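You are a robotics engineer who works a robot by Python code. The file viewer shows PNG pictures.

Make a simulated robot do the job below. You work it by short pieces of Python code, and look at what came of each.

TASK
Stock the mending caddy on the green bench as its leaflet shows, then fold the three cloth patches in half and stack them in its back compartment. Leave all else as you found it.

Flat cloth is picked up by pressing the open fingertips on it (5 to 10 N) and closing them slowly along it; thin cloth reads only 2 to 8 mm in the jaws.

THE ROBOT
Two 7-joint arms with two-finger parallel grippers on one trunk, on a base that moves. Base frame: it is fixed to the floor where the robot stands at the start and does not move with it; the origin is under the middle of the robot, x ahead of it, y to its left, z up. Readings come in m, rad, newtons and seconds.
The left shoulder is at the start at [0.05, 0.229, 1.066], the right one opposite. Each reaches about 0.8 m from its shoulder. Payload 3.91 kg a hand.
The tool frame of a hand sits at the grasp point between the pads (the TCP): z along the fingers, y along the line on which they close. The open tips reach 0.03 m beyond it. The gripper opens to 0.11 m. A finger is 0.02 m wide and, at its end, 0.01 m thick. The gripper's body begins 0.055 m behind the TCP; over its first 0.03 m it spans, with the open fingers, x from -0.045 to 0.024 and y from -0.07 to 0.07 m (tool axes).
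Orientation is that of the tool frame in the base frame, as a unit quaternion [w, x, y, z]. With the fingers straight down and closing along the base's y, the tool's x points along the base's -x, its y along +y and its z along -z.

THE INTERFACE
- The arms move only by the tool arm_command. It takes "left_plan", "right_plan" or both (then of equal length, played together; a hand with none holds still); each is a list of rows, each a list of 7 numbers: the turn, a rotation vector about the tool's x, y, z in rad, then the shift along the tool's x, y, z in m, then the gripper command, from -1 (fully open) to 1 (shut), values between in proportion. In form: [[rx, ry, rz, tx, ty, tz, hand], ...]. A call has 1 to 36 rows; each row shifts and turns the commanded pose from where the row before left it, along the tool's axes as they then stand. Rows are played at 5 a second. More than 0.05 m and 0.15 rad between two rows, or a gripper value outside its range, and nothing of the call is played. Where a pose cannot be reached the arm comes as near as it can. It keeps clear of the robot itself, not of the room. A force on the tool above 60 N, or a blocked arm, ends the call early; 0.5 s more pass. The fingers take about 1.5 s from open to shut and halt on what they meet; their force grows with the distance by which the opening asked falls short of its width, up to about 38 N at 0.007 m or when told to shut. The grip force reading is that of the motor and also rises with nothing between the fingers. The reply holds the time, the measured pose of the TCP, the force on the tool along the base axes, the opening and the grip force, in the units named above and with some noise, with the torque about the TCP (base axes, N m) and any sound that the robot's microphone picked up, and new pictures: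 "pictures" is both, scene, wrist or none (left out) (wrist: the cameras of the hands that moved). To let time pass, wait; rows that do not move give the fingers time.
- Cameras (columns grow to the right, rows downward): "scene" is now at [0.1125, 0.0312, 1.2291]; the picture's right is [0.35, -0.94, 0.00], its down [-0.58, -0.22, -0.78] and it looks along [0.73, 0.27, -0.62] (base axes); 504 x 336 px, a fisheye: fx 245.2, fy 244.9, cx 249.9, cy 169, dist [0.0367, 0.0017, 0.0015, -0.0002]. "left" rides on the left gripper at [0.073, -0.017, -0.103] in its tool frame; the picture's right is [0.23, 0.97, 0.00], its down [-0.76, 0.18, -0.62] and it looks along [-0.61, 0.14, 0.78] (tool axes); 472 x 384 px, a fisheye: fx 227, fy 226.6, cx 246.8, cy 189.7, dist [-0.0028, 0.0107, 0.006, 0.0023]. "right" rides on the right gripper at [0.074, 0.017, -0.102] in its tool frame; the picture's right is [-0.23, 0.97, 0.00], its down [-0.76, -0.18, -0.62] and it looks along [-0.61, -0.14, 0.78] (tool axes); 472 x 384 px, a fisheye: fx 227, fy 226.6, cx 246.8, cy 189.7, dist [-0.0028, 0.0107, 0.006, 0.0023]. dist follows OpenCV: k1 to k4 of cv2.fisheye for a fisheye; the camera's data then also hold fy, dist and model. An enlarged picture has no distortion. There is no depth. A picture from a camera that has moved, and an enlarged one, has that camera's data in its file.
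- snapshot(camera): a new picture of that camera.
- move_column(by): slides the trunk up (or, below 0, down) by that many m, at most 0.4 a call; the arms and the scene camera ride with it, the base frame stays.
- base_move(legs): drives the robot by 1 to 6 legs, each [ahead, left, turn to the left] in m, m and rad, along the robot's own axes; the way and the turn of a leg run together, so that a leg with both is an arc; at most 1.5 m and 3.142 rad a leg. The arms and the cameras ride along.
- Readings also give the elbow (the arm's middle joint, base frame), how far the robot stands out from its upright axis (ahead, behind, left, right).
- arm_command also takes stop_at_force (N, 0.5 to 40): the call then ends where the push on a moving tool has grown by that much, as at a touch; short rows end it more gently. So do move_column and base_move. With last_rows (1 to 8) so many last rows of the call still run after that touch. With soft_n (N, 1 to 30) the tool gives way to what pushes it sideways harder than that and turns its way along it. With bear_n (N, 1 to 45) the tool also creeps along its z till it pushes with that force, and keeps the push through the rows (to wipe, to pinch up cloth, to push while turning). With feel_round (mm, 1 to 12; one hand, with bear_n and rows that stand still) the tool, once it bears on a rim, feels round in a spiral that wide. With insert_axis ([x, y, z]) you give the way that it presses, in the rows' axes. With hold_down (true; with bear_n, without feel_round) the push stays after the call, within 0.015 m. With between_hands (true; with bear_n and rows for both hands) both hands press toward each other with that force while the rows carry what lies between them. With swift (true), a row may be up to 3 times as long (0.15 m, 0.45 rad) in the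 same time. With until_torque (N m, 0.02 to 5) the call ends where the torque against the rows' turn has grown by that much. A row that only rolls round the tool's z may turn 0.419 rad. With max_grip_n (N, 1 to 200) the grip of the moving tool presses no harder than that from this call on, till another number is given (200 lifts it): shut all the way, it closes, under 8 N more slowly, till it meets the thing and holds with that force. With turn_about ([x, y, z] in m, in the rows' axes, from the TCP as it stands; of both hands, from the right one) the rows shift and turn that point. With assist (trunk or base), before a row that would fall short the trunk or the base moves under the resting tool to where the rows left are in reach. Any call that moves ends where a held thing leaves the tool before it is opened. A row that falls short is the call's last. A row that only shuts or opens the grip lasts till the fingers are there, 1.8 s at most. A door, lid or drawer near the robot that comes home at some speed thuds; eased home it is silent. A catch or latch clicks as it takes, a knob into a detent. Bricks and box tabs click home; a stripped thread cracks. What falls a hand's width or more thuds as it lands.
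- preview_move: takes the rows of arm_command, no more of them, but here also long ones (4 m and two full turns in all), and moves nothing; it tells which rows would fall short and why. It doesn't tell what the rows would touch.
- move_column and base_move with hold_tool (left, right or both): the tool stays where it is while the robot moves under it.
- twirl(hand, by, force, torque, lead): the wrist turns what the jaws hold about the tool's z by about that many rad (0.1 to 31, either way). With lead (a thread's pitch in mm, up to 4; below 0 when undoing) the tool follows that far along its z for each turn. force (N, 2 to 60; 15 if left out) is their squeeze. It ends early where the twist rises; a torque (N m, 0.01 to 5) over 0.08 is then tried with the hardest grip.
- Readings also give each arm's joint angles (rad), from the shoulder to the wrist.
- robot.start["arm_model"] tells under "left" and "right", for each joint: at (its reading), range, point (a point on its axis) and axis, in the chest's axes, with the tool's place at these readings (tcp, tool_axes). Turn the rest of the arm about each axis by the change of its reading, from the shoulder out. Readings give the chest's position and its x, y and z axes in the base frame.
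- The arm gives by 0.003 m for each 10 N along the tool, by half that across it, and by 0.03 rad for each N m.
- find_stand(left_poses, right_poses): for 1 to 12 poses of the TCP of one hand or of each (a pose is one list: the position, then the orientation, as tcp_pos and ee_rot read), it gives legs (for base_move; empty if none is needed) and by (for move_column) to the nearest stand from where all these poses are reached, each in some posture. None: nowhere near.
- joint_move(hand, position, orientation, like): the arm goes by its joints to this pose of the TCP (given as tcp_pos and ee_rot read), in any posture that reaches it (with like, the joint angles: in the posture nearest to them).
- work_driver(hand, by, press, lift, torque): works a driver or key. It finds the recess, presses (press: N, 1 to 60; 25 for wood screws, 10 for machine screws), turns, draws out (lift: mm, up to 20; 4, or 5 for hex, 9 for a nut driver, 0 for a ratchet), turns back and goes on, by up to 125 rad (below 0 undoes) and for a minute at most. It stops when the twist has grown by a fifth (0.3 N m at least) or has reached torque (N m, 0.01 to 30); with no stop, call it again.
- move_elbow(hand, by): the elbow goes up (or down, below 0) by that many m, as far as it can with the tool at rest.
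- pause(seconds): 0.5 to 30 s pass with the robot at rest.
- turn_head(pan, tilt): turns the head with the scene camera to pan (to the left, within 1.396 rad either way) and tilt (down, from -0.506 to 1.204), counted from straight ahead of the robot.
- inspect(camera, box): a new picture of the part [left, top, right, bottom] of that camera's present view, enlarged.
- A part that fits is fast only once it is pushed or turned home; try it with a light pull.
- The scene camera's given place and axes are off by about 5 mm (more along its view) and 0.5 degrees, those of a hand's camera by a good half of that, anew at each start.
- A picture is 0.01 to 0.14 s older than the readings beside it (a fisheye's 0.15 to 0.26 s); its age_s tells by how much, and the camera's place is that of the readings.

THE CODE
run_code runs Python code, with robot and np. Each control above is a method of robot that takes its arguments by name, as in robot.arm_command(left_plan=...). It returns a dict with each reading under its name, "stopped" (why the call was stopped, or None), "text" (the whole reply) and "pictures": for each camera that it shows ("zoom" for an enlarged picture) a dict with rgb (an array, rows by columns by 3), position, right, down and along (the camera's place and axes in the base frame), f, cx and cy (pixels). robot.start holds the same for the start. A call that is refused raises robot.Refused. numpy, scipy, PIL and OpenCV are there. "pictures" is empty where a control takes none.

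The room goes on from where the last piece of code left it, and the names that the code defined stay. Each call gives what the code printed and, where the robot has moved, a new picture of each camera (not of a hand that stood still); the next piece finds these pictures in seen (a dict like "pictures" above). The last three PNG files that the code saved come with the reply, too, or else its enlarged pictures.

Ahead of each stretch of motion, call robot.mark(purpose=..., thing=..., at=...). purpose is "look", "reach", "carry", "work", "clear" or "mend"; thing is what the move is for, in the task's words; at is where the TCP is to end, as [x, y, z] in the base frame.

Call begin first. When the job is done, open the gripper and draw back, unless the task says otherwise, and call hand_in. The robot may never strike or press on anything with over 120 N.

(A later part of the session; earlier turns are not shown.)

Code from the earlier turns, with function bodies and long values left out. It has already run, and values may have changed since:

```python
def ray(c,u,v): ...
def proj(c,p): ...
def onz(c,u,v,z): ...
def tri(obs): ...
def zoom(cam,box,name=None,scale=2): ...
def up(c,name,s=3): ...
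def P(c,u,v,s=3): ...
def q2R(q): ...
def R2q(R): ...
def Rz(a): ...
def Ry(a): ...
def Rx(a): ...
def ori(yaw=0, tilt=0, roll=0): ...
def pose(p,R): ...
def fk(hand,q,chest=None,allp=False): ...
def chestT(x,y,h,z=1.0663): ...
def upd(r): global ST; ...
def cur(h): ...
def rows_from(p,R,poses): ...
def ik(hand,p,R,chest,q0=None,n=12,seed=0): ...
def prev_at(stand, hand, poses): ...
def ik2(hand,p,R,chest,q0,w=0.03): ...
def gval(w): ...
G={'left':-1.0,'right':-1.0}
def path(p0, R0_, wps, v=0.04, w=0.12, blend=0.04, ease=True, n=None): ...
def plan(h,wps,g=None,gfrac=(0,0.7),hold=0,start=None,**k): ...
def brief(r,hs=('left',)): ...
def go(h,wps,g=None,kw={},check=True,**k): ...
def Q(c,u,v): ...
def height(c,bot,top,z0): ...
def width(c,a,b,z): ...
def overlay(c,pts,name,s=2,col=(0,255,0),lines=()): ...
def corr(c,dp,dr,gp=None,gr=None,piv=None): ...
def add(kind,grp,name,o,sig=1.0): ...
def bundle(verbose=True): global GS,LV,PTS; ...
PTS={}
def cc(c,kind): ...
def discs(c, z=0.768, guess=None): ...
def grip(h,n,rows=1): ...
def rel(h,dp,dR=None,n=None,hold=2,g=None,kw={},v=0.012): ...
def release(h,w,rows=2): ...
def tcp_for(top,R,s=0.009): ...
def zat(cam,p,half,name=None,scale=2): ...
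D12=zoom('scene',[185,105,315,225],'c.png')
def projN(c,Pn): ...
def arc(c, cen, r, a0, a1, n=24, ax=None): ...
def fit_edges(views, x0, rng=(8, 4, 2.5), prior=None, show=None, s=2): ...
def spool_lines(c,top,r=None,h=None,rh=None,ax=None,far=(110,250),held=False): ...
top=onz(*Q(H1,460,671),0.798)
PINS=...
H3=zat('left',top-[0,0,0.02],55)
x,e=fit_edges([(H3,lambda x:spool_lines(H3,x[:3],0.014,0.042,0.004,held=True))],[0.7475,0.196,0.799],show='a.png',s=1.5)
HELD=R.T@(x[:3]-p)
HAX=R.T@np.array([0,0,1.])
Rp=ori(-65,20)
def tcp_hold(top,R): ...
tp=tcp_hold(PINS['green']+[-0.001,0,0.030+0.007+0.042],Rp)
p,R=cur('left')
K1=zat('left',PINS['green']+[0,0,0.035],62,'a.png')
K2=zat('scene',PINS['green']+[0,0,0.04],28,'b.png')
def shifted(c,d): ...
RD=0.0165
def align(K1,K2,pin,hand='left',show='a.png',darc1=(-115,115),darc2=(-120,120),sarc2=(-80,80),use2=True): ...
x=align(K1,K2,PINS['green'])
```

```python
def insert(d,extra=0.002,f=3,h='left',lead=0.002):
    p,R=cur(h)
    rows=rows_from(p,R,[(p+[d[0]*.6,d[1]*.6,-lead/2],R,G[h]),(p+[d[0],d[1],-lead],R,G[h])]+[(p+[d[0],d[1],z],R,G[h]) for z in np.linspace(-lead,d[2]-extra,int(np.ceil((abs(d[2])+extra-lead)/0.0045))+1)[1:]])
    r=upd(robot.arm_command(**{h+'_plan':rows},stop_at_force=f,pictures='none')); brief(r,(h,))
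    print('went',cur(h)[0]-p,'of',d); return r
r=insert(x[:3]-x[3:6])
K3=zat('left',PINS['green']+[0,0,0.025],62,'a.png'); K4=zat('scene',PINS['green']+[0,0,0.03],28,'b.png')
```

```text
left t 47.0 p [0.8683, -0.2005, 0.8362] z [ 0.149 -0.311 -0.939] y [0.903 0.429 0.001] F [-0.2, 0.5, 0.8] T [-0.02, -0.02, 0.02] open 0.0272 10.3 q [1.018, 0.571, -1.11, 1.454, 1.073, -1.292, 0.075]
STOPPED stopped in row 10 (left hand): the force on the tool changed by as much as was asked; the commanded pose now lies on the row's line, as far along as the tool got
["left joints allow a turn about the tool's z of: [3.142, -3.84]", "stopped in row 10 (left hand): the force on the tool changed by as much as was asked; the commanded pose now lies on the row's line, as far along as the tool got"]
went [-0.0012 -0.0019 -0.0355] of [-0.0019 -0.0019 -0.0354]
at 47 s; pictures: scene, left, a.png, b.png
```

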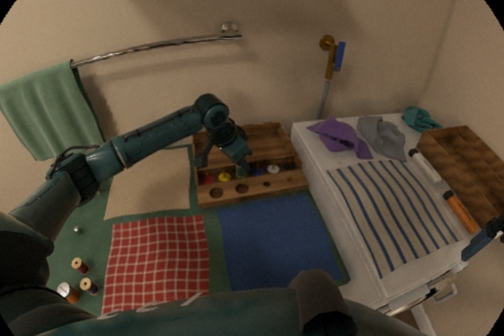

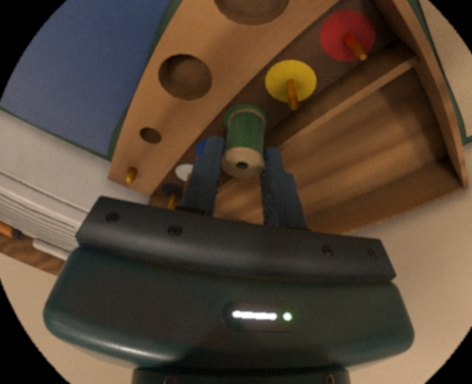

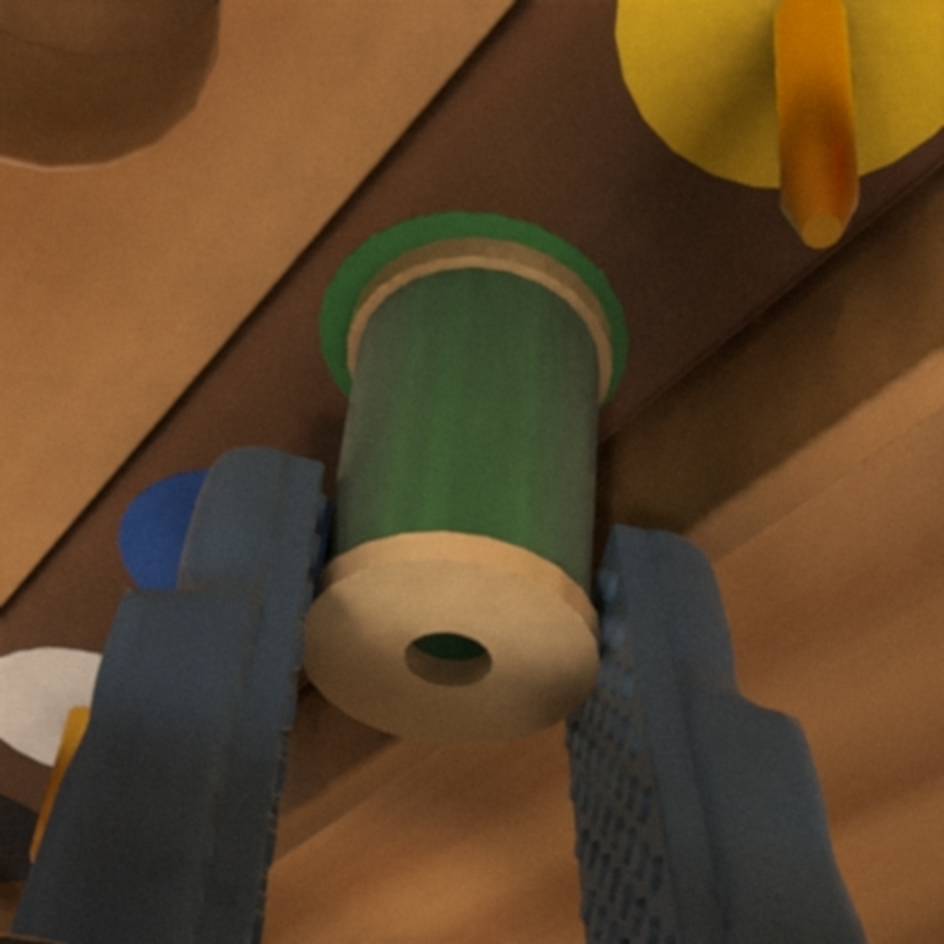

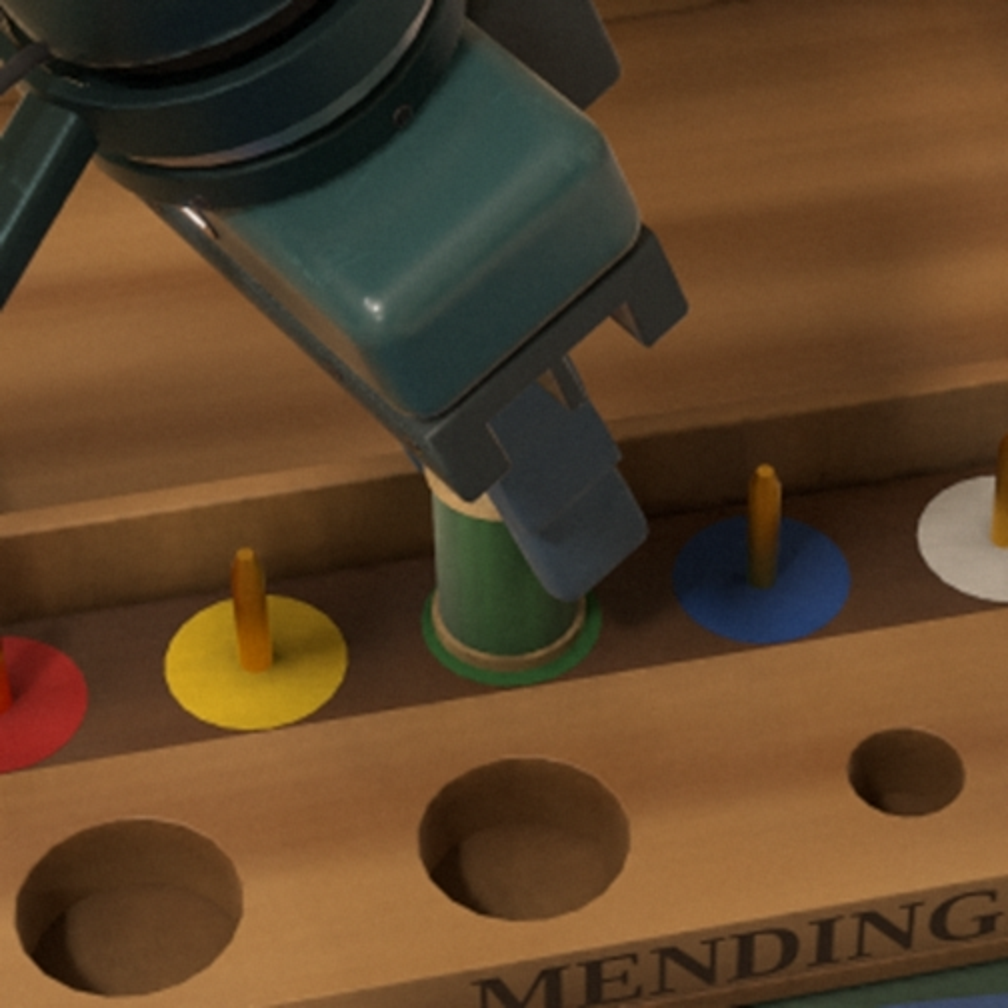

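```python
def leave_to(name_from,name_to,top,Rg,w_rel=0.036,w=0.05,via=None,up=0.04,s=0.010,lift=0.055):
    p,R=cur('left')
    robot.mark(purpose='clear',thing=name_from,at=[float(a) for a in p+[0,0,lift]])
    release('left',w_rel)
    tg=tcp_for(top,Rg,s)
    robot.mark(purpose='reach',thing=name_to,at=[float(a) for a in tg])
    p,R=cur('left')
    via=tg+[-0.02,-0.05,0.07] if via is None else np.array(via)
    return go('left',[(p+[-0.004,0.008,lift+0.01],R),(via,Rg),(tg+[0,0,up],Rg)],g=gval(w),gfrac=(0.35,0.8),v=0.04,blend=0.03,hold=2)
def find_spool(guess,show='a.png',half=55,rng=(20,10,5,2.5)):
    H=zat('left',np.array(guess)-[0,0,0.02],half)
    x,e=fit_edges([(H,lambda x:spool_lines(H,np.r_[x,guess[2]],0.014,0.042,0.004))],guess[:2],rng=rng)
    x,e=fit_edges([(H,lambda x:spool_lines(H,x,0.014,0.042,0.004))],np.r_[x,guess[2]],rng=(4,2.5),show=show,s=1.5)
    print('spool top',x,'e',e,'vs guess',x-guess); return x
Rg=ori(15,20)
r=leave_to('green spool','yellow spool',PTS['sp_yellow'],Rg,w=0.046)
top=find_spool(PTS['sp_yellow'])
```

```text
left t 47.5 p [0.8682, -0.2005, 0.8362] z [ 0.149 -0.311 -0.939] y [0.903 0.429 0.001] F [0.0, 0.3, 0.2] T [-0.04, 0.01, 0.01] open 0.0363 0.0 q [1.018, 0.571, -1.11, 1.456, 1.073, -1.292, 0.075]
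["left joints allow a turn about the tool's z of: [3.142, -3.84]"]
left t 51.4 p [0.9253, 0.2899, 0.8572] z [ 0.327  0.087 -0.941] y [-0.252  0.968  0.002] F [0.1, 0.1, 0.2] T [-0.05, 0.0, -0.03] open 0.0467 0.1 q [0.627, 1.55, -0.93, 1.504, 1.33, -1.004, 0.747]
["left joints allow a turn about the tool's z of: [3.665, -2.094]"]
spool top [0.9324 0.2925 0.7991] e 0.09069839426314247 vs guess [0.0013 0.0007 0.001 ]
at 51 s; pictures: scene, left, a.png
```

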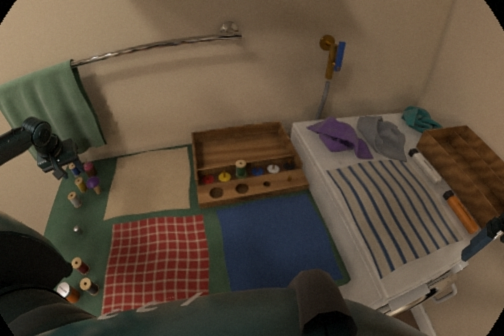

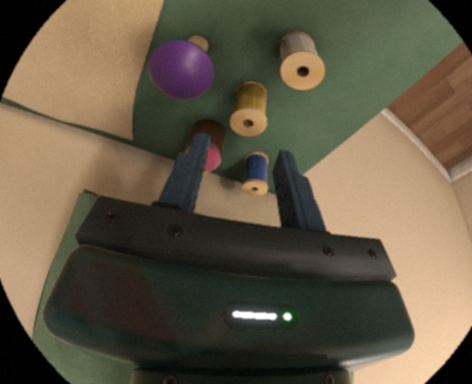

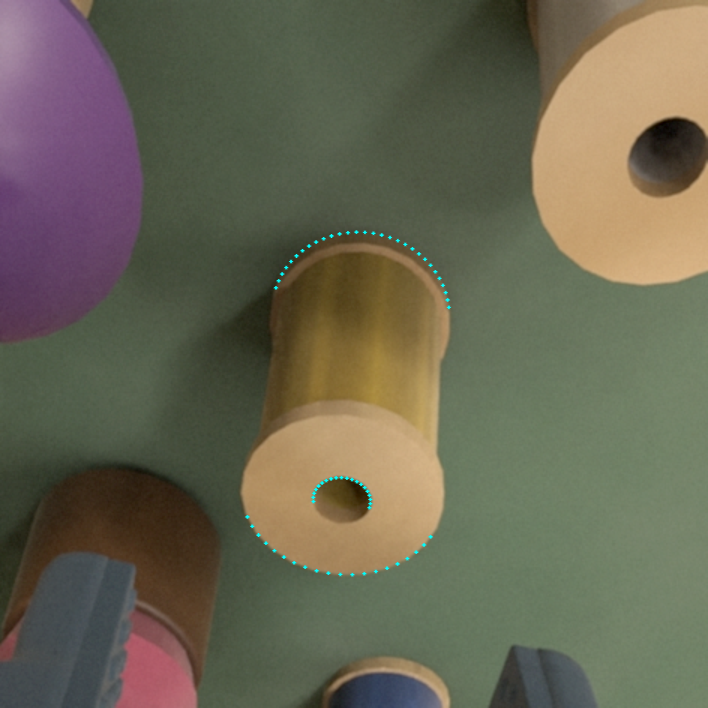

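```python
Y_far=cc(zoom('left',[130,20,340,210]),'left')
def take_spool(top,Rg,s=0.010,force=12):
    global HELD,HAX
    tg=tcp_for(top,Rg,s)
    r=go('left',[(tg,Rg)],v=0.012,hold=1,kw=dict(pictures='none'))
    t2=find_spool(top,show='c.png',rng=(12,6,3)); p,R=cur('left'); loc=R.T@(t2-p); print('tool',loc)
    if abs(loc[0])>0.005 or abs(loc[1])>0.005 or abs(r['left_wrist_force'][2])>2: raise RuntimeError('not centred')
    r=grip('left',force)
    if not 0.025<r['left_opening']<0.030: raise RuntimeError('bad grip')
    H=zat('left',t2-[0,0,0.02],55); p,R=cur('left'); t3=t2-R[:,1]*loc[1]
    x,e=fit_edges([(H,lambda x:spool_lines(H,x[:3],0.014,0.042,0.004,held=True))],t3,show='c.png',s=1.5)
    HELD=R.T@(x-p); HAX=R.T@np.array([0,0,1.]); print('held',HELD,e)
POFF=np.array([-0.0013,-0.001,0.0016])
def to_pin(col,Rp,lift=(0,0,0.08),via=None,gap=0.006):
    global K1,K2
    pin=PINS[col]+POFF; tp=tcp_hold(pin+[0,0,0.0295+gap+0.042],Rp)
    robot.mark(purpose='carry',thing=col+' spool',at=[float(a) for a in tp-[0,0,0.0355]])
    p,R=cur('left')
    wp=[(p+lift,R)]+(via or [])+[(tp+[-0.012,0.03,0.028],Rp),(tp,Rp)]
    r=go('left',wp,v=0.04,blend=0.035,hold=3,kw=dict(pictures='none'))
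    K1=zat('left',pin+[0,0,0.035],62); K2=zat('scene',pin+[0,0,0.04],28)
    return pin
take_spool(top,Rg)
pin=to_pin('yellow',Rp,lift=(-0.005,0,0.09))
x=align(K1,K2,pin)
```

```text
left t 52.9 p [0.9265, 0.2909, 0.8159] z [ 0.334  0.088 -0.938] y [-0.259  0.966 -0.002] F [0.0, 0.1, 0.2] T [-0.03, 0.0, -0.02] open 0.0467 0.0 q [0.578, 1.492, -0.963, 1.449, 1.285, -0.911, 0.778]
["left joints allow a turn about the tool's z of: [3.665, -2.094]"]
spool top [0.9321 0.2932 0.7987] e 0.055121128035496965 vs guess [-0.0003  0.0007 -0.0004]
tool [0.0003 0.0008 0.0182]
left t 54.5 p [0.9265, 0.2909, 0.8156] z [ 0.334  0.088 -0.938] y [-0.259  0.966 -0.002] F [-0.1, 0.1, 0.1] T [-0.04, -0.02, -0.02] open 0.0274 10.7 q [0.578, 1.491, -0.963, 1.449, 1.285, -0.911, 0.777]
["left joints allow a turn about the tool's z of: [3.665, -2.094]"]
held [ 0.0002 -0.0002  0.0174] 0.11128997977165937
left t 58.6 p [0.869, -0.1558, 0.8713] z [ 0.139 -0.31  -0.94 ] y [ 0.906  0.424 -0.006] F [-0.3, 0.0, 0.1] T [-0.01, -0.03, 0.02] open 0.0274 10.3 q [1.007, 0.705, -1.03, 1.59, 1.136, -1.37, 0.049]
["left joints allow a turn about the tool's z of: [3.142, -3.84]"]
pin [ 0.8703 -0.1605  0.7778] bottom [ 0.8711 -0.161   0.8124] tilt [ 0.008  -0.0055] off [-0.0003  0.0019 -0.0008] rd 0.01654 e 0.03
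pin-bottom [-0.0008  0.0005 -0.0347] told bottom [ 0.8709 -0.1609  0.8129]
at 59 s; pictures: scene, left, c.png, a.png
```

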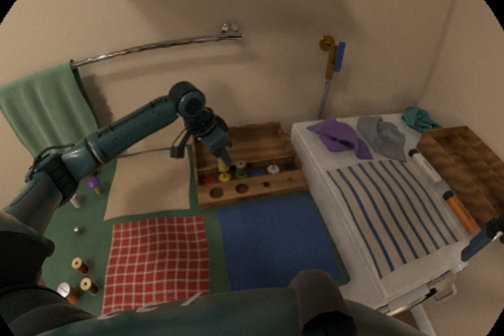

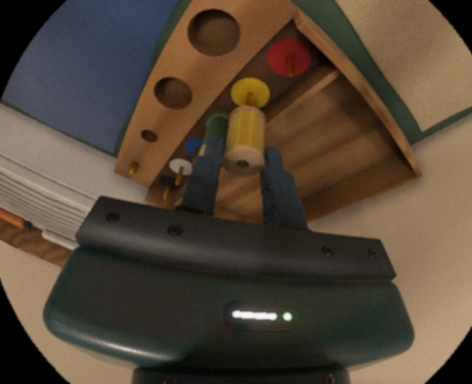

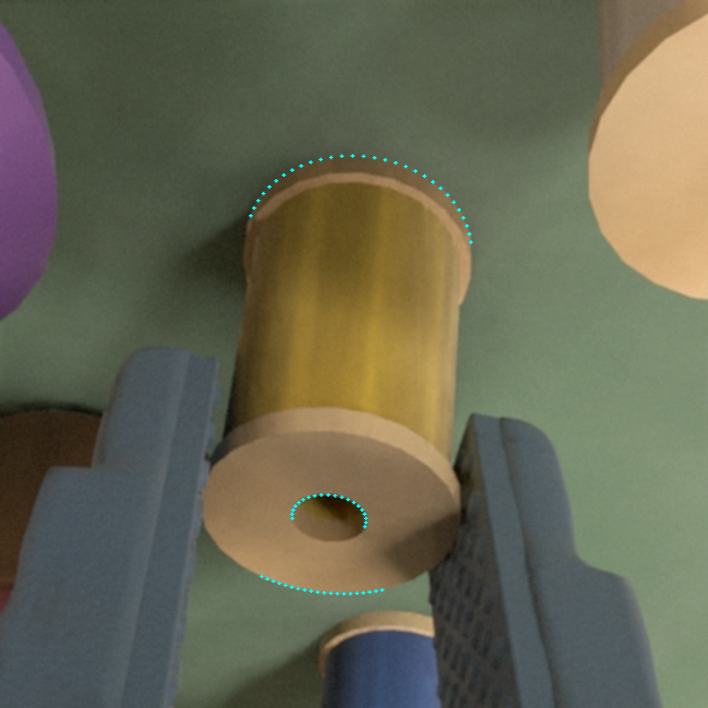

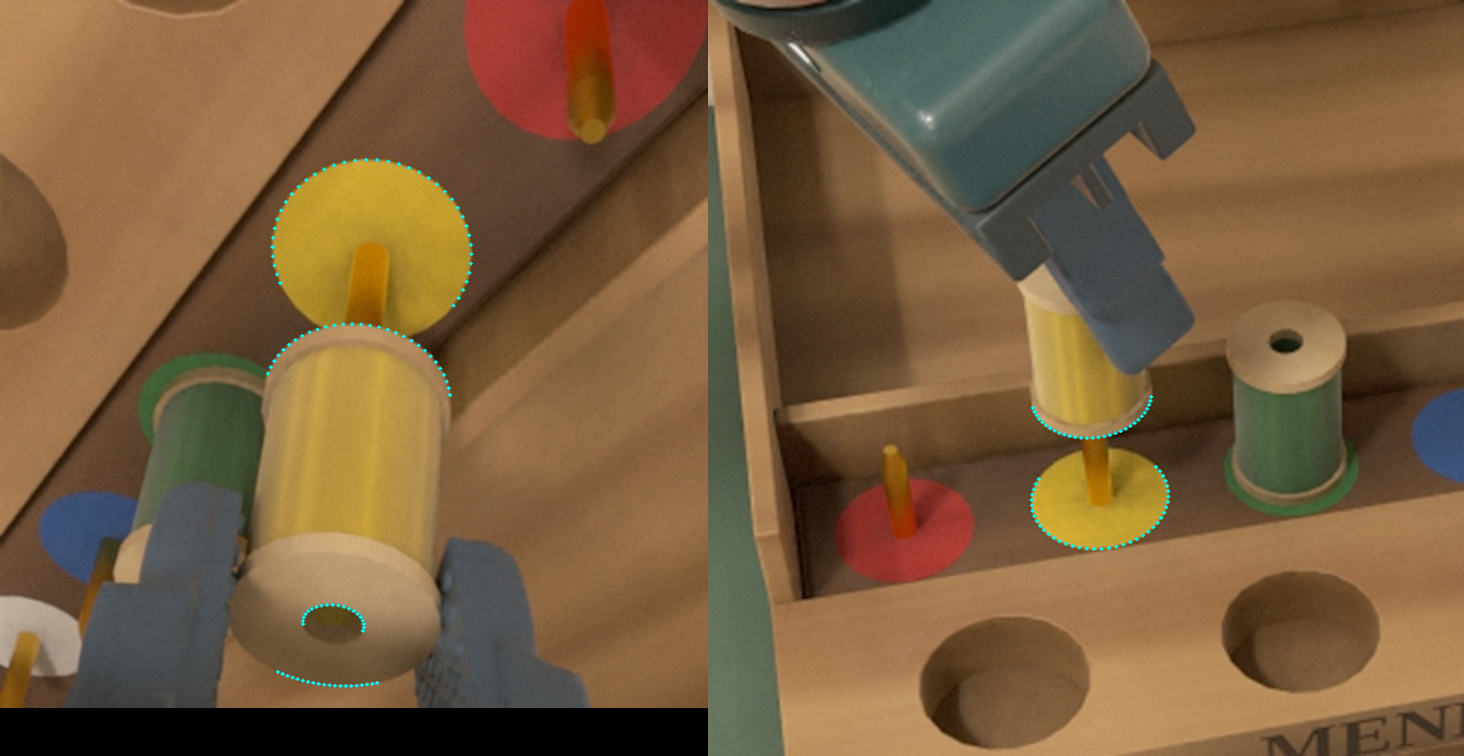

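```python
def seat(x):
    p0=cur('left')[0]; d=x[:3]-x[3:6]; insert(d)
    if cur('left')[0][2]-p0[2]>d[2]+0.002: raise RuntimeError('not seated')
seat(x)
Rg=ori(-45,20)
r=leave_to('yellow spool','red spool',PTS['sp_red'],Rg,w=0.048,via=tcp_for(PTS['sp_red'],Rg)+[0.05,-0.03,0.06],up=0.036)
top=find_spool(PTS['sp_red'])
K4=zat('scene',PINS['yellow']+[0,0,0.02],30,'b.png',1.5)
```

```text
left t 61.4 p [0.8682, -0.1543, 0.8367] z [ 0.142 -0.31  -0.94 ] y [ 0.906  0.424 -0.003] F [0.0, 0.2, 0.8] T [-0.02, 0.01, 0.0] open 0.0274 9.8 q [0.949, 0.695, -1.047, 1.555, 1.1, -1.3, 0.028]
STOPPED stopped in row 10 (left hand): the force on the tool changed by as much as was asked; the commanded pose now lies on the row's line, as far along as the tool got
["left joints allow a turn about the tool's z of: [3.142, -4.014]", "stopped in row 10 (left hand): the force on the tool changed by as much as was asked; the commanded pose now lies on the row's line, as far along as the tool got"]
went [-0.0008  0.0015 -0.0346] of [-0.0008  0.0005 -0.0347]
left t 62.0 p [0.8682, -0.1543, 0.8366] z [ 0.142 -0.31  -0.94 ] y [ 0.906  0.424 -0.003] F [0.1, 0.1, 0.2] T [-0.01, 0.02, -0.01] open 0.0363 0.1 q [0.949, 0.695, -1.047, 1.555, 1.098, -1.3, 0.028]
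["left joints allow a turn about the tool's z of: [3.142, -4.014]"]
left t 65.4 p [0.6496, 0.2378, 0.8524] z [ 0.245 -0.242 -0.939] y [0.707 0.707 0.002] F [0.1, -0.4, 0.1] T [0.04, 0.01, 0.01] open 0.0479 0.2 q [0.567, 2.225, -1.573, 2.346, 1.562, -0.232, -0.291]
["left joints allow a turn about the tool's z of: [6.283, -3.316]"]
spool top [0.6561 0.233  0.7991] e 0.2013127492892184 vs guess [ 0.0004 -0.0005  0.0009]
at 65 s; pictures: scene, left, a.png, b.png
```

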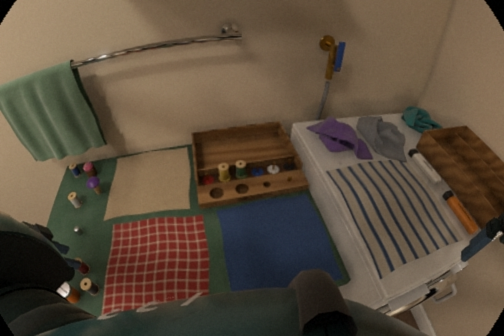

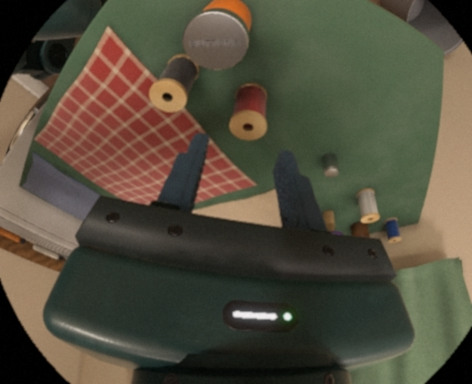

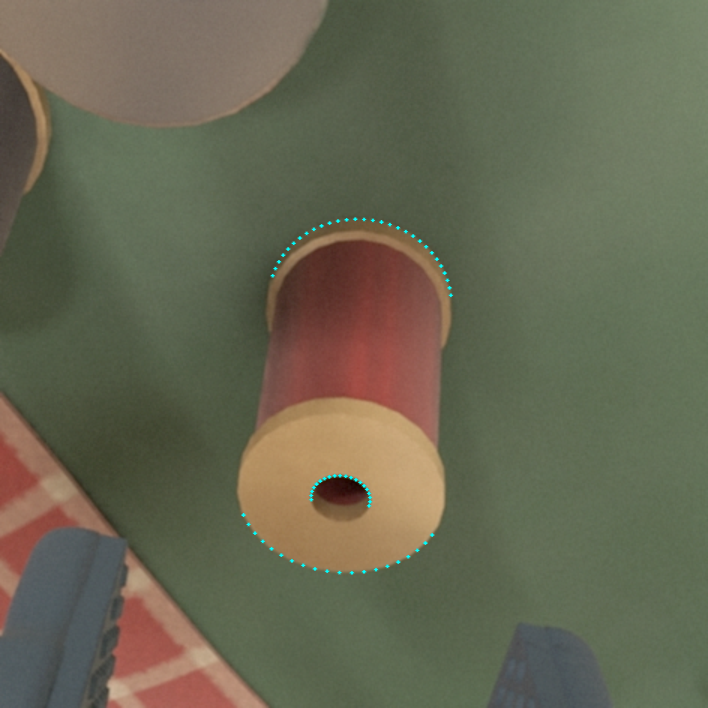

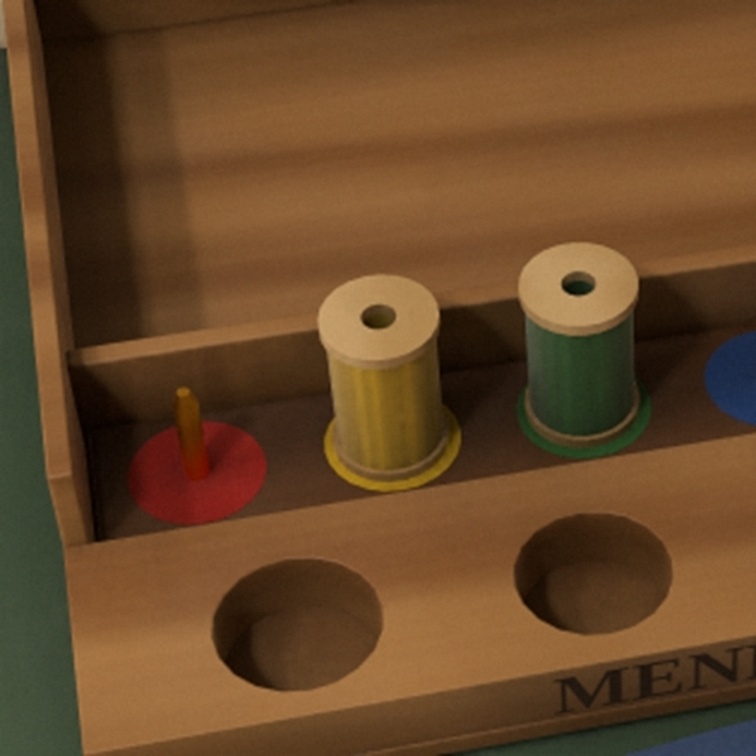

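```python
R_near=cc(zoom('left',[130,0,290,130]),'left'); R_thim=cc(zoom('left',[300,135,360,195]),'left')
take_spool(top,Rg,s=0.009)
pin=to_pin('red',Rp,lift=(0.015,-0.008,0.06))
x=align(K1,K2,pin,darc1=(-115,115))
```

```text
left t 66.9 p [0.651, 0.2381, 0.8168] z [ 0.246 -0.241 -0.939] y [0.707 0.707 0.004] F [0.0, 0.3, 0.3] T [-0.04, 0.0, -0.01] open 0.0479 0.0 q [0.642, 2.107, -1.686, 2.283, 1.237, -0.229, -0.019]
["left joints allow a turn about the tool's z of: [5.934, -3.316]"]
spool top [0.6563 0.233  0.798 ] e 0.160391393198874 vs guess [ 0.0002  0.     -0.0011]
tool [-0.0004  0.0001  0.0202]
left t 68.8 p [0.6514, 0.2381, 0.8169] z [ 0.238 -0.239 -0.941] y [ 0.709  0.706 -0.001] F [-0.2, -0.1, 0.4] T [0.0, 0.0, 0.01] open 0.0274 10.1 q [0.628, 2.105, -1.672, 2.281, 1.257, -0.232, -0.031]
["left joints allow a turn about the tool's z of: [5.934, -3.316]"]
held [-0.0005 -0.      0.0196] 0.22795737361101787
left t 72.3 p [0.8672, -0.106, 0.8746] z [ 0.152 -0.309 -0.939] y [0.905 0.426 0.006] F [0.3, 0.2, 0.3] T [-0.02, 0.05, -0.02] open 0.0274 10.7 q [0.897, 0.824, -0.901, 1.696, 1.143, -1.4, -0.007]
["left joints allow a turn about the tool's z of: [2.967, -4.014]"]
pin [ 0.8702 -0.1124  0.7781] bottom [ 0.8709 -0.1124  0.8146] tilt [-0.0076 -0.0035] off [-0.0019  0.0011  0.0005] rd 0.01645 e 0.03
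pin-bottom [-0.0006 -0.     -0.0366] told bottom [ 0.8707 -0.1127  0.8143]
at 72 s; pictures: scene, left, c.png, a.png
```

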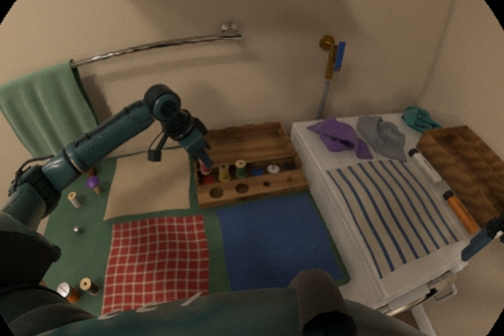

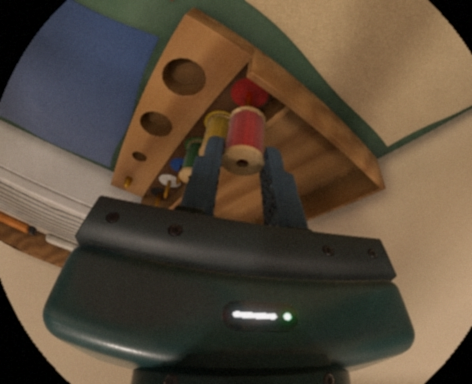

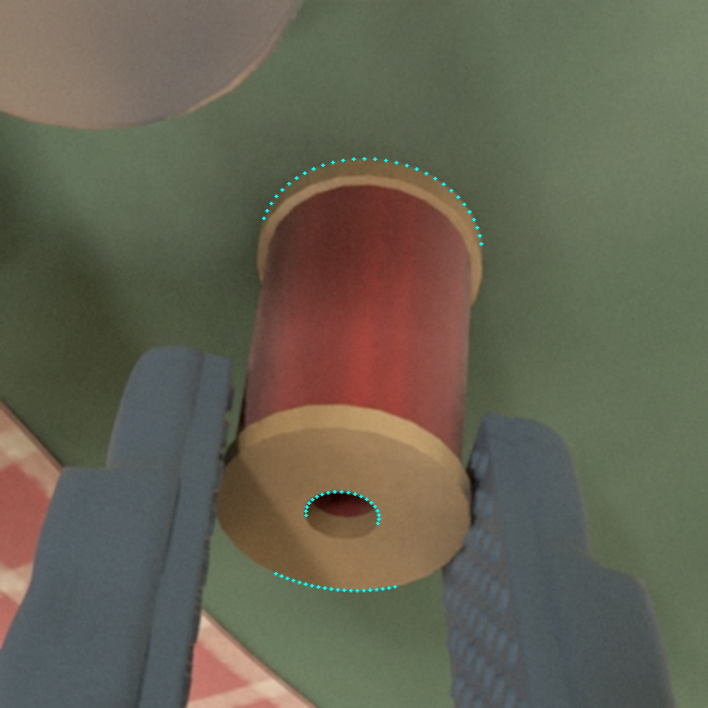

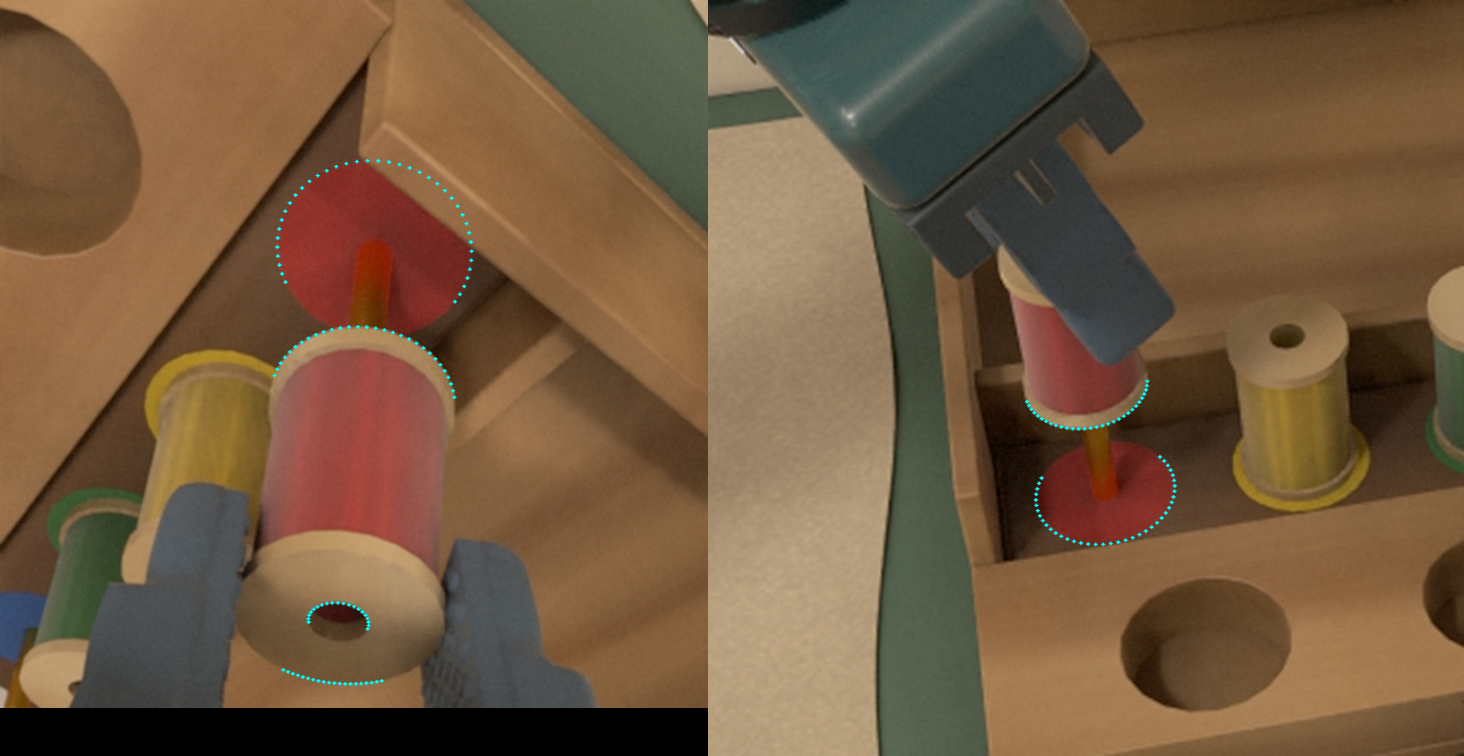

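```python
seat(x)
Rg=ori(-85,20)
r=leave_to('red spool','black spool',PTS['sp_black'],Rg,w=0.048,via=tcp_for(PTS['sp_black'],Rg)+[0.08,-0.01,0.05],up=0.034)
top=find_spool(PTS['sp_black'])
K4=zat('scene',PINS['yellow']+[0,0,0.02],30,'b.png',1.5)
```

```text
left t 74.8 p [0.8672, -0.1054, 0.838] z [ 0.151 -0.309 -0.939] y [0.906 0.424 0.006] F [0.1, 0.5, 3.3] T [0.01, 0.06, 0.0] open 0.0274 10.4 q [0.836, 0.81, -0.922, 1.656, 1.1, -1.321, -0.031]
["left joints allow a turn about the tool's z of: [2.967, -4.014]"]
went [ 0.      0.0006 -0.0366] of [-0.0006 -0.     -0.0366]
left t 75.4 p [0.8673, -0.1056, 0.8358] z [ 0.153 -0.307 -0.939] y [0.905 0.426 0.008] F [0.1, 0.2, 0.2] T [-0.02, 0.02, 0.0] open 0.0363 0.0 q [0.833, 0.808, -0.923, 1.656, 1.096, -1.316, -0.033]
["left joints allow a turn about the tool's z of: [2.967, -4.014]"]
left t 78.9 p [0.6006, 0.2078, 0.8506] z [ 0.029 -0.347 -0.937] y [ 0.996  0.086 -0.001] F [-0.2, 0.1, -0.1] T [-0.03, -0.03, 0.03] open 0.0464 0.0 q [0.597, 2.224, -1.602, 2.384, 1.953, -0.407, -1.325]
["left joints allow a turn about the tool's z of: [1.745, -5.061]"]
spool top [0.6009 0.1997 0.7988] e 0.21547580627276985 vs guess [-0.0008 -0.001   0.0006]
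at 79 s; pictures: scene, left, a.png, b.png
```

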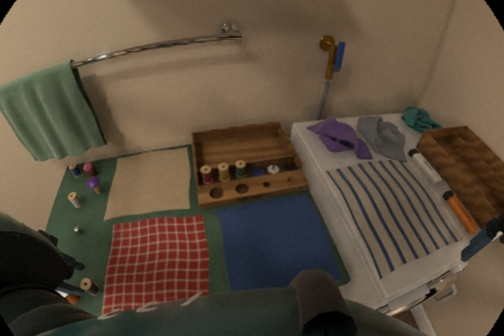

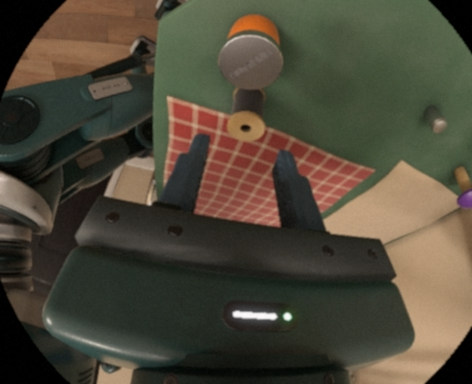

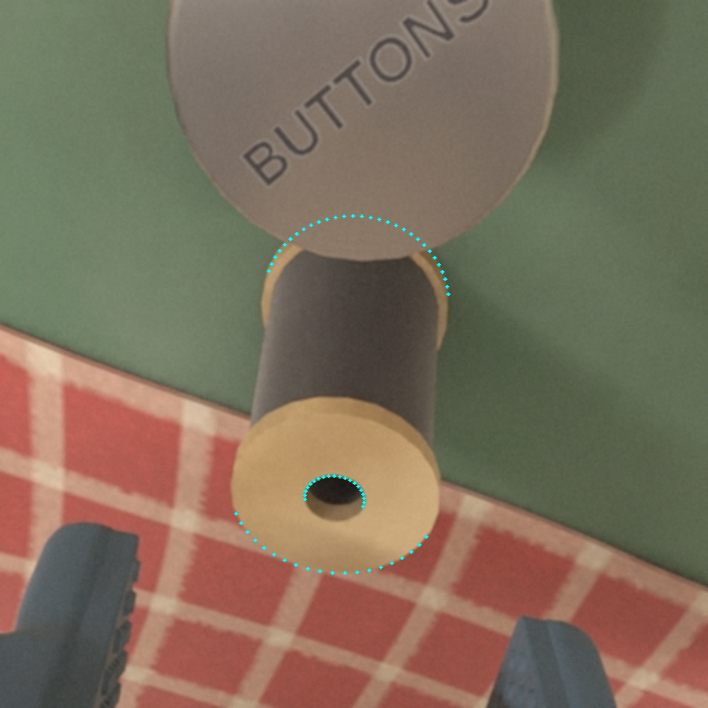

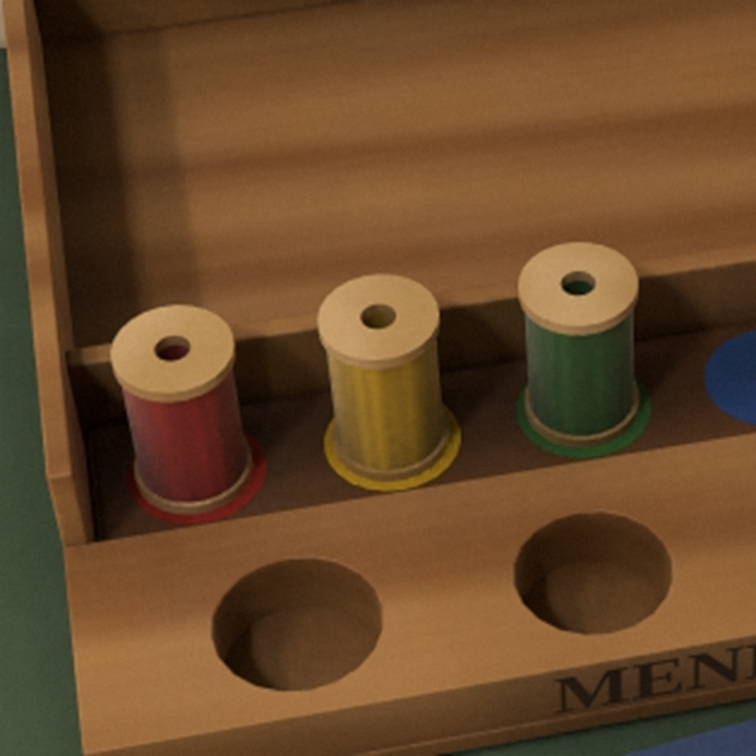

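```python
K_tin=cc(zoom('left',[195,0,305,110]),'left')
def find_spool(guess,show='a.png',half=55,rng=(20,10,5,2.5)):
    H=zat('left',np.array(guess)-[0,0,0.02],half)
    x,e=fit_edges([(H,lambda x:spool_lines(H,np.r_[x,guess[2]],0.014,0.042,0.004))],guess[:2],rng=rng)
    x,e=fit_edges([(H,lambda x:spool_lines(H,x,0.014,0.042,0.004))],np.r_[x,guess[2]],rng=(4,2.5),show=show,s=1.5,prior=lambda x:[(x[2]-0.7987)/0.0007])
    print('spool top',x,'e',e,'vs guess',x-guess); return x
take_spool(top,Rg,s=0.0085)
pin=to_pin('black',Rp,lift=(0.025,-0.01,0.05))
x=align(K1,K2,pin)
```

```text
left t 80.2 p [0.5997, 0.2073, 0.8168] z [ 0.029 -0.339 -0.94 ] y [ 0.996  0.086 -0.001] F [0.2, -0.1, 0.4] T [0.03, 0.04, 0.01] open 0.0464 0.1 q [0.501, 2.101, -1.614, 2.335, 1.815, -0.286, -1.206]
["left joints allow a turn about the tool's z of: [1.92, -5.061]"]
spool top [0.6007 0.1989 0.7964] e 0.23957786367181233 vs guess [-0.0002 -0.0009 -0.0024]
tool [-0.001   0.0002  0.0221]
left t 82.0 p [0.5997, 0.2074, 0.8169] z [ 0.029 -0.339 -0.94 ] y [ 0.996  0.086 -0.001] F [0.2, -0.3, 0.5] T [0.05, 0.05, 0.02] open 0.0274 10.3 q [0.501, 2.101, -1.614, 2.335, 1.815, -0.286, -1.206]
["left joints allow a turn about the tool's z of: [1.92, -5.061]"]
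held [ 0.0005 -0.0003  0.0176] 0.17794838224982815
left t 86.5 p [0.8707, -0.343, 0.8699] z [ 0.145 -0.309 -0.94 ] y [ 0.905  0.425 -0.   ] F [-0.4, -0.1, 0.0] T [0.01, -0.04, 0.03] open 0.0274 10.6 q [1.131, 0.073, -0.96, 0.944, 0.88, -1.374, -0.014]
["left joints allow a turn about the tool's z of: [2.967, -3.316]"]
pin [ 0.8693 -0.3485  0.7779] bottom [ 0.8734 -0.3502  0.8095] tilt [0.0159 0.0011] off [ 0.0014  0.0004 -0.0013] rd 0.01642 e 0.04
pin-bottom [-0.0041  0.0016 -0.0315] told bottom [ 0.8728 -0.3482  0.8112]
at 87 s; pictures: scene, left, c.png, a.png
```

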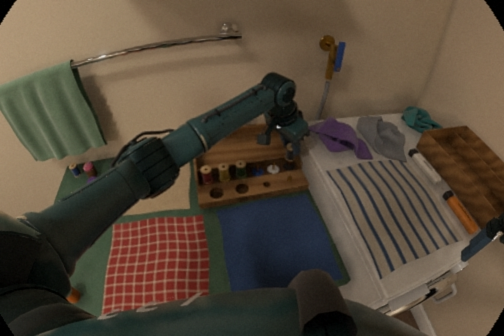

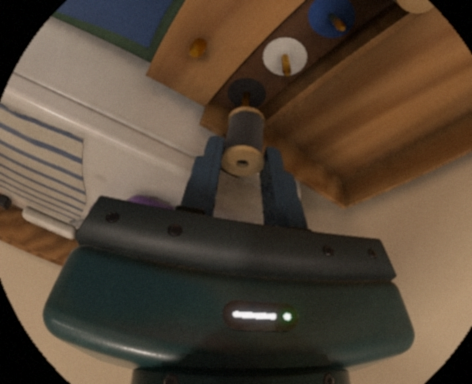

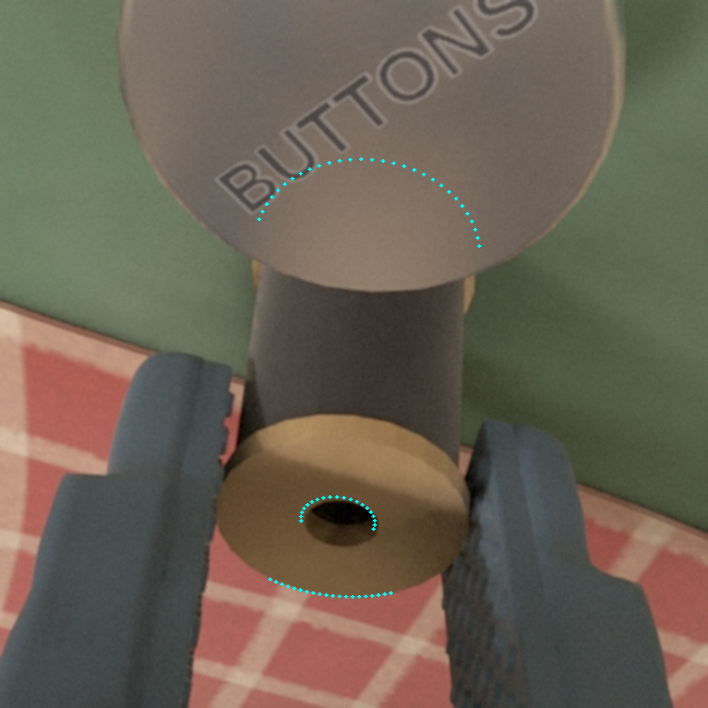

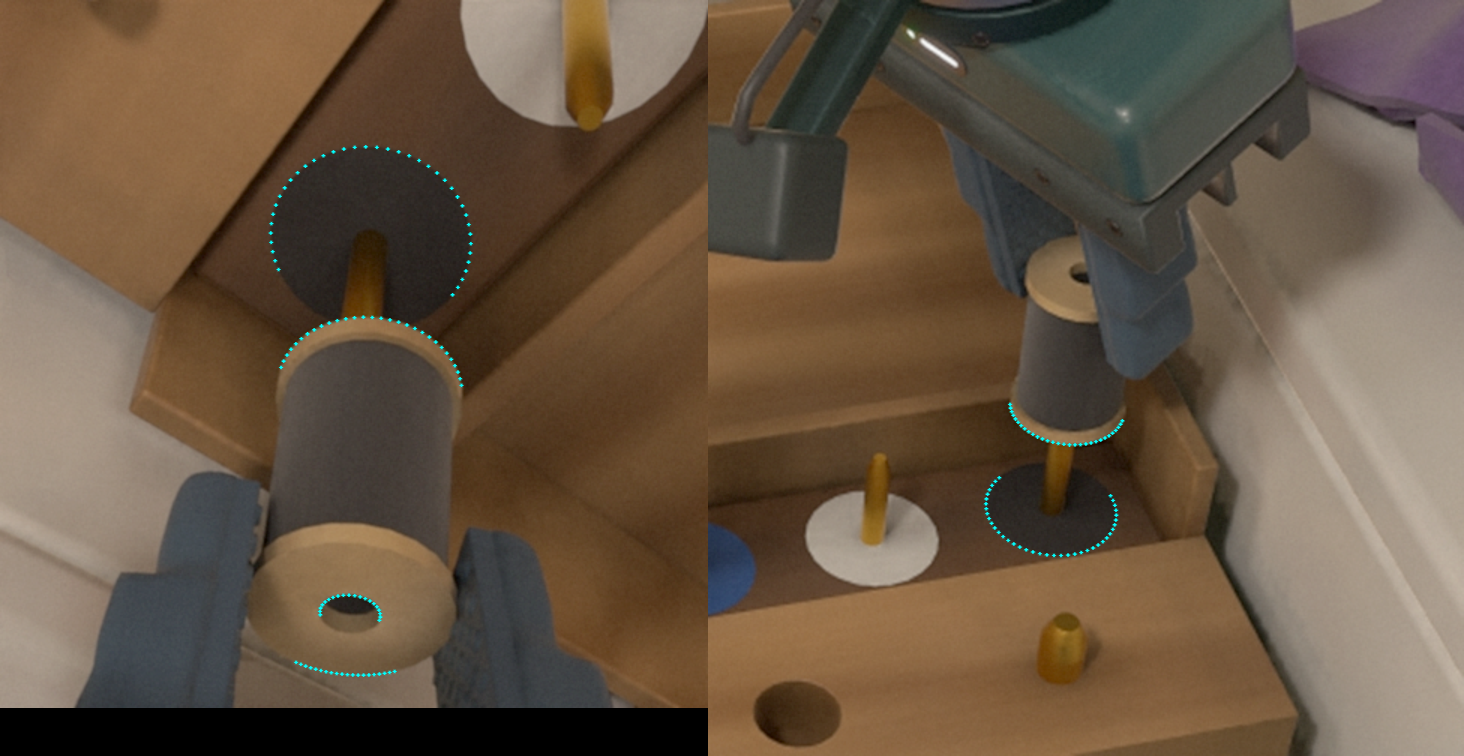

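```python
def seat(x,lead=0.002):
    p0=cur('left')[0]; d=x[:3]-x[3:6]; insert(d,lead=lead,extra=0.003)
    if cur('left')[0][2]-p0[2]>d[2]+0.002: raise RuntimeError('not seated')
seat(x,lead=0.0)
Rg=ori(-15,20)
r=leave_to('black spool','white spool',PTS['sp_white'],Rg,w=0.046,via=tcp_for(PTS['sp_white'],Rg)+[-0.03,-0.05,0.065],up=0.038)
top=find_spool(PTS['sp_white'])
K4=zat('scene',PINS['blue']+[0,0,0.02],55,'b.png',1.5)
```

```text
left t 89.2 p [0.8666, -0.3413, 0.8384] z [ 0.146 -0.31  -0.939] y [0.905 0.425 0.001] F [0.0, 0.2, 0.5] T [0.0, 0.01, 0.02] open 0.0274 10.9 q [1.082, 0.068, -0.97, 0.923, 0.855, -1.316, -0.024]
STOPPED stopped in row 10 (left hand): the force on the tool changed by as much as was asked; the commanded pose now lies on the row's line, as far along as the tool got
["left joints allow a turn about the tool's z of: [2.967, -3.316]", "stopped in row 10 (left hand): the force on the tool changed by as much as was asked; the commanded pose now lies on the row's line, as far along as the tool got"]
went [-0.0041  0.0017 -0.0315] of [-0.0041  0.0016 -0.0315]
left t 89.8 p [0.8666, -0.3413, 0.8384] z [ 0.146 -0.31  -0.939] y [0.905 0.425 0.001] F [0.0, 0.2, 0.1] T [-0.01, 0.0, 0.01] open 0.0363 0.1 q [1.08, 0.068, -0.97, 0.923, 0.857, -1.316, -0.024]
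["left joints allow a turn about the tool's z of: [2.967, -3.316]"]
left t 94.3 p [0.8667, 0.3019, 0.8556] z [ 0.328 -0.091 -0.94 ] y [ 0.26   0.966 -0.003] F [0.2, 0.3, 0.1] T [-0.06, 0.03, -0.03] open 0.0452 0.1 q [0.288, 1.833, -0.913, 1.655, 1.808, -0.607, 0.037]
["left joints allow a turn about the tool's z of: [2.967, -3.665]"]
spool top [0.874  0.3004 0.7989] e 0.024745018066239948 vs guess [0.001  0.0005 0.0007]
at 94 s; pictures: scene, left, a.png, b.png
```

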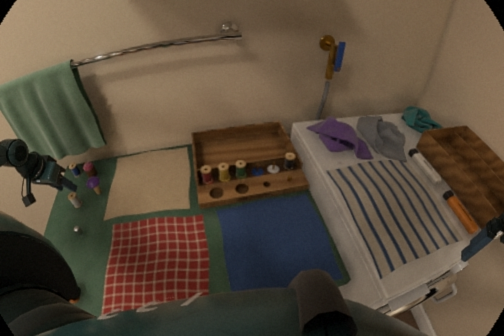

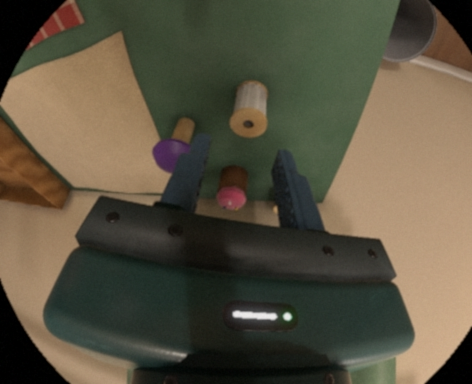

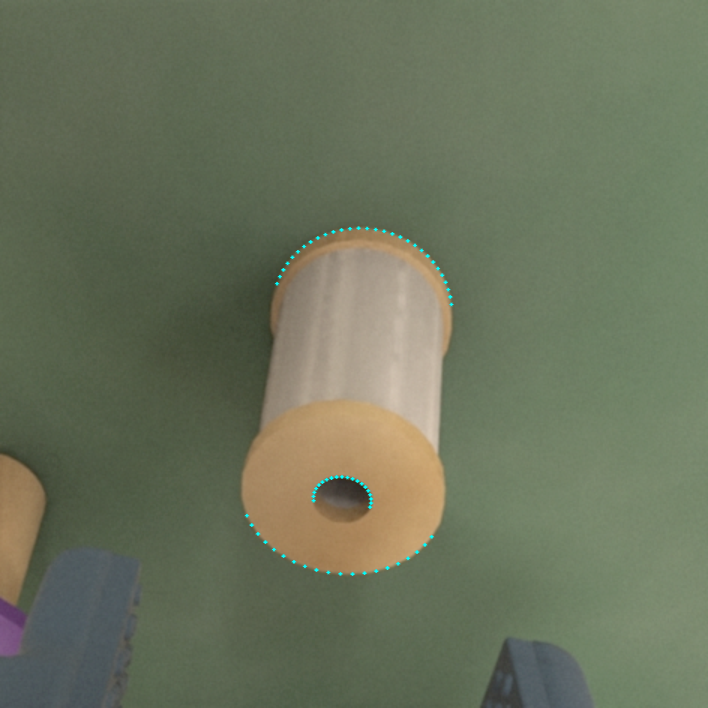

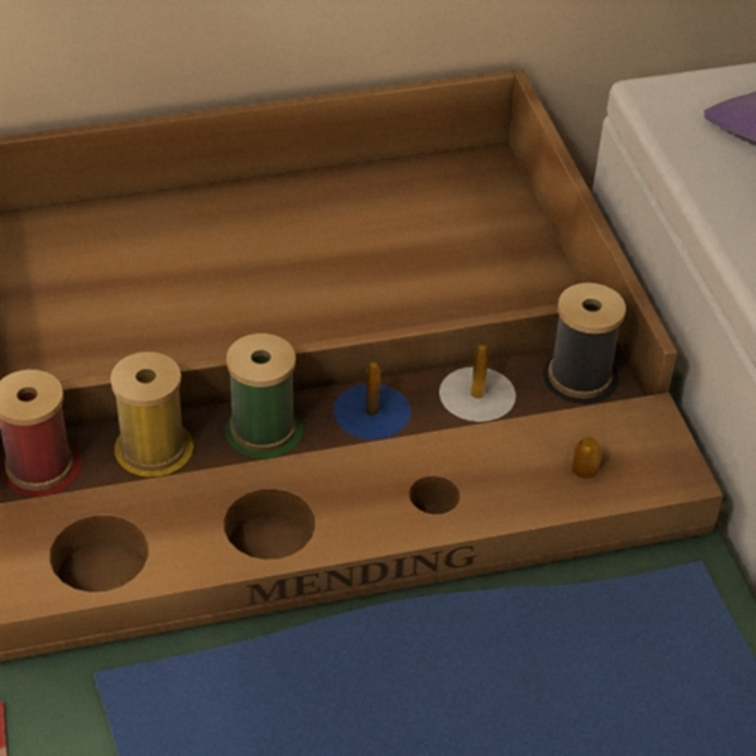

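```python
W_far=cc(zoom('left',[140,100,280,230]),'left')
take_spool(top,Rg,s=0.0095)
pin=to_pin('white',Rp,lift=(-0.012,0,0.095),gap=0.007)
x=align(K1,K2,pin)
```

```text
left t 95.7 p [0.8669, 0.3022, 0.816] z [ 0.331 -0.082 -0.94 ] y [0.26  0.965 0.008] F [0.7, -0.2, 0.0] T [0.0, 0.08, -0.01] open 0.0452 0.0 q [0.248, 1.745, -0.922, 1.606, 1.716, -0.559, 0.079]
["left joints allow a turn about the tool's z of: [2.967, -3.665]"]
spool top [0.8744 0.3007 0.7981] e 0.16789189104256597 vs guess [ 0.0004  0.0003 -0.0007]
tool [-0.0011  0.0004  0.0194]
left t 97.5 p [0.867, 0.3024, 0.8169] z [ 0.329 -0.082 -0.941] y [0.26  0.966 0.007] F [0.1, -0.1, -0.2] T [0.0, 0.0, 0.0] open 0.027 9.6 q [0.248, 1.747, -0.922, 1.607, 1.717, -0.559, 0.079]
["left joints allow a turn about the tool's z of: [2.967, -3.665]"]
held [-0.0007 -0.0002  0.0193] 0.23505957719110548
left t 102.2 p [0.8696, -0.2953, 0.8759] z [ 0.154 -0.312 -0.937] y [0.903 0.43  0.006] F [0.3, 0.4, 0.1] T [-0.05, 0.05, -0.01] open 0.027 9.2 q [1.03, 0.211, -0.871, 1.192, 0.84, -1.466, 0.007]
["left joints allow a turn about the tool's z of: [3.142, -3.491]"]
pin [ 0.8691 -0.3013  0.7782] bottom [ 0.873  -0.3023  0.8161] tilt [-0.0058  0.013 ] off [ 0.0007  0.0009 -0.0006] rd 0.01654 e 0.04
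pin-bottom [-0.0039  0.001  -0.0379] told bottom [ 0.8728 -0.3024  0.8161]
at 102 s; pictures: scene, left, c.png, a.png
```

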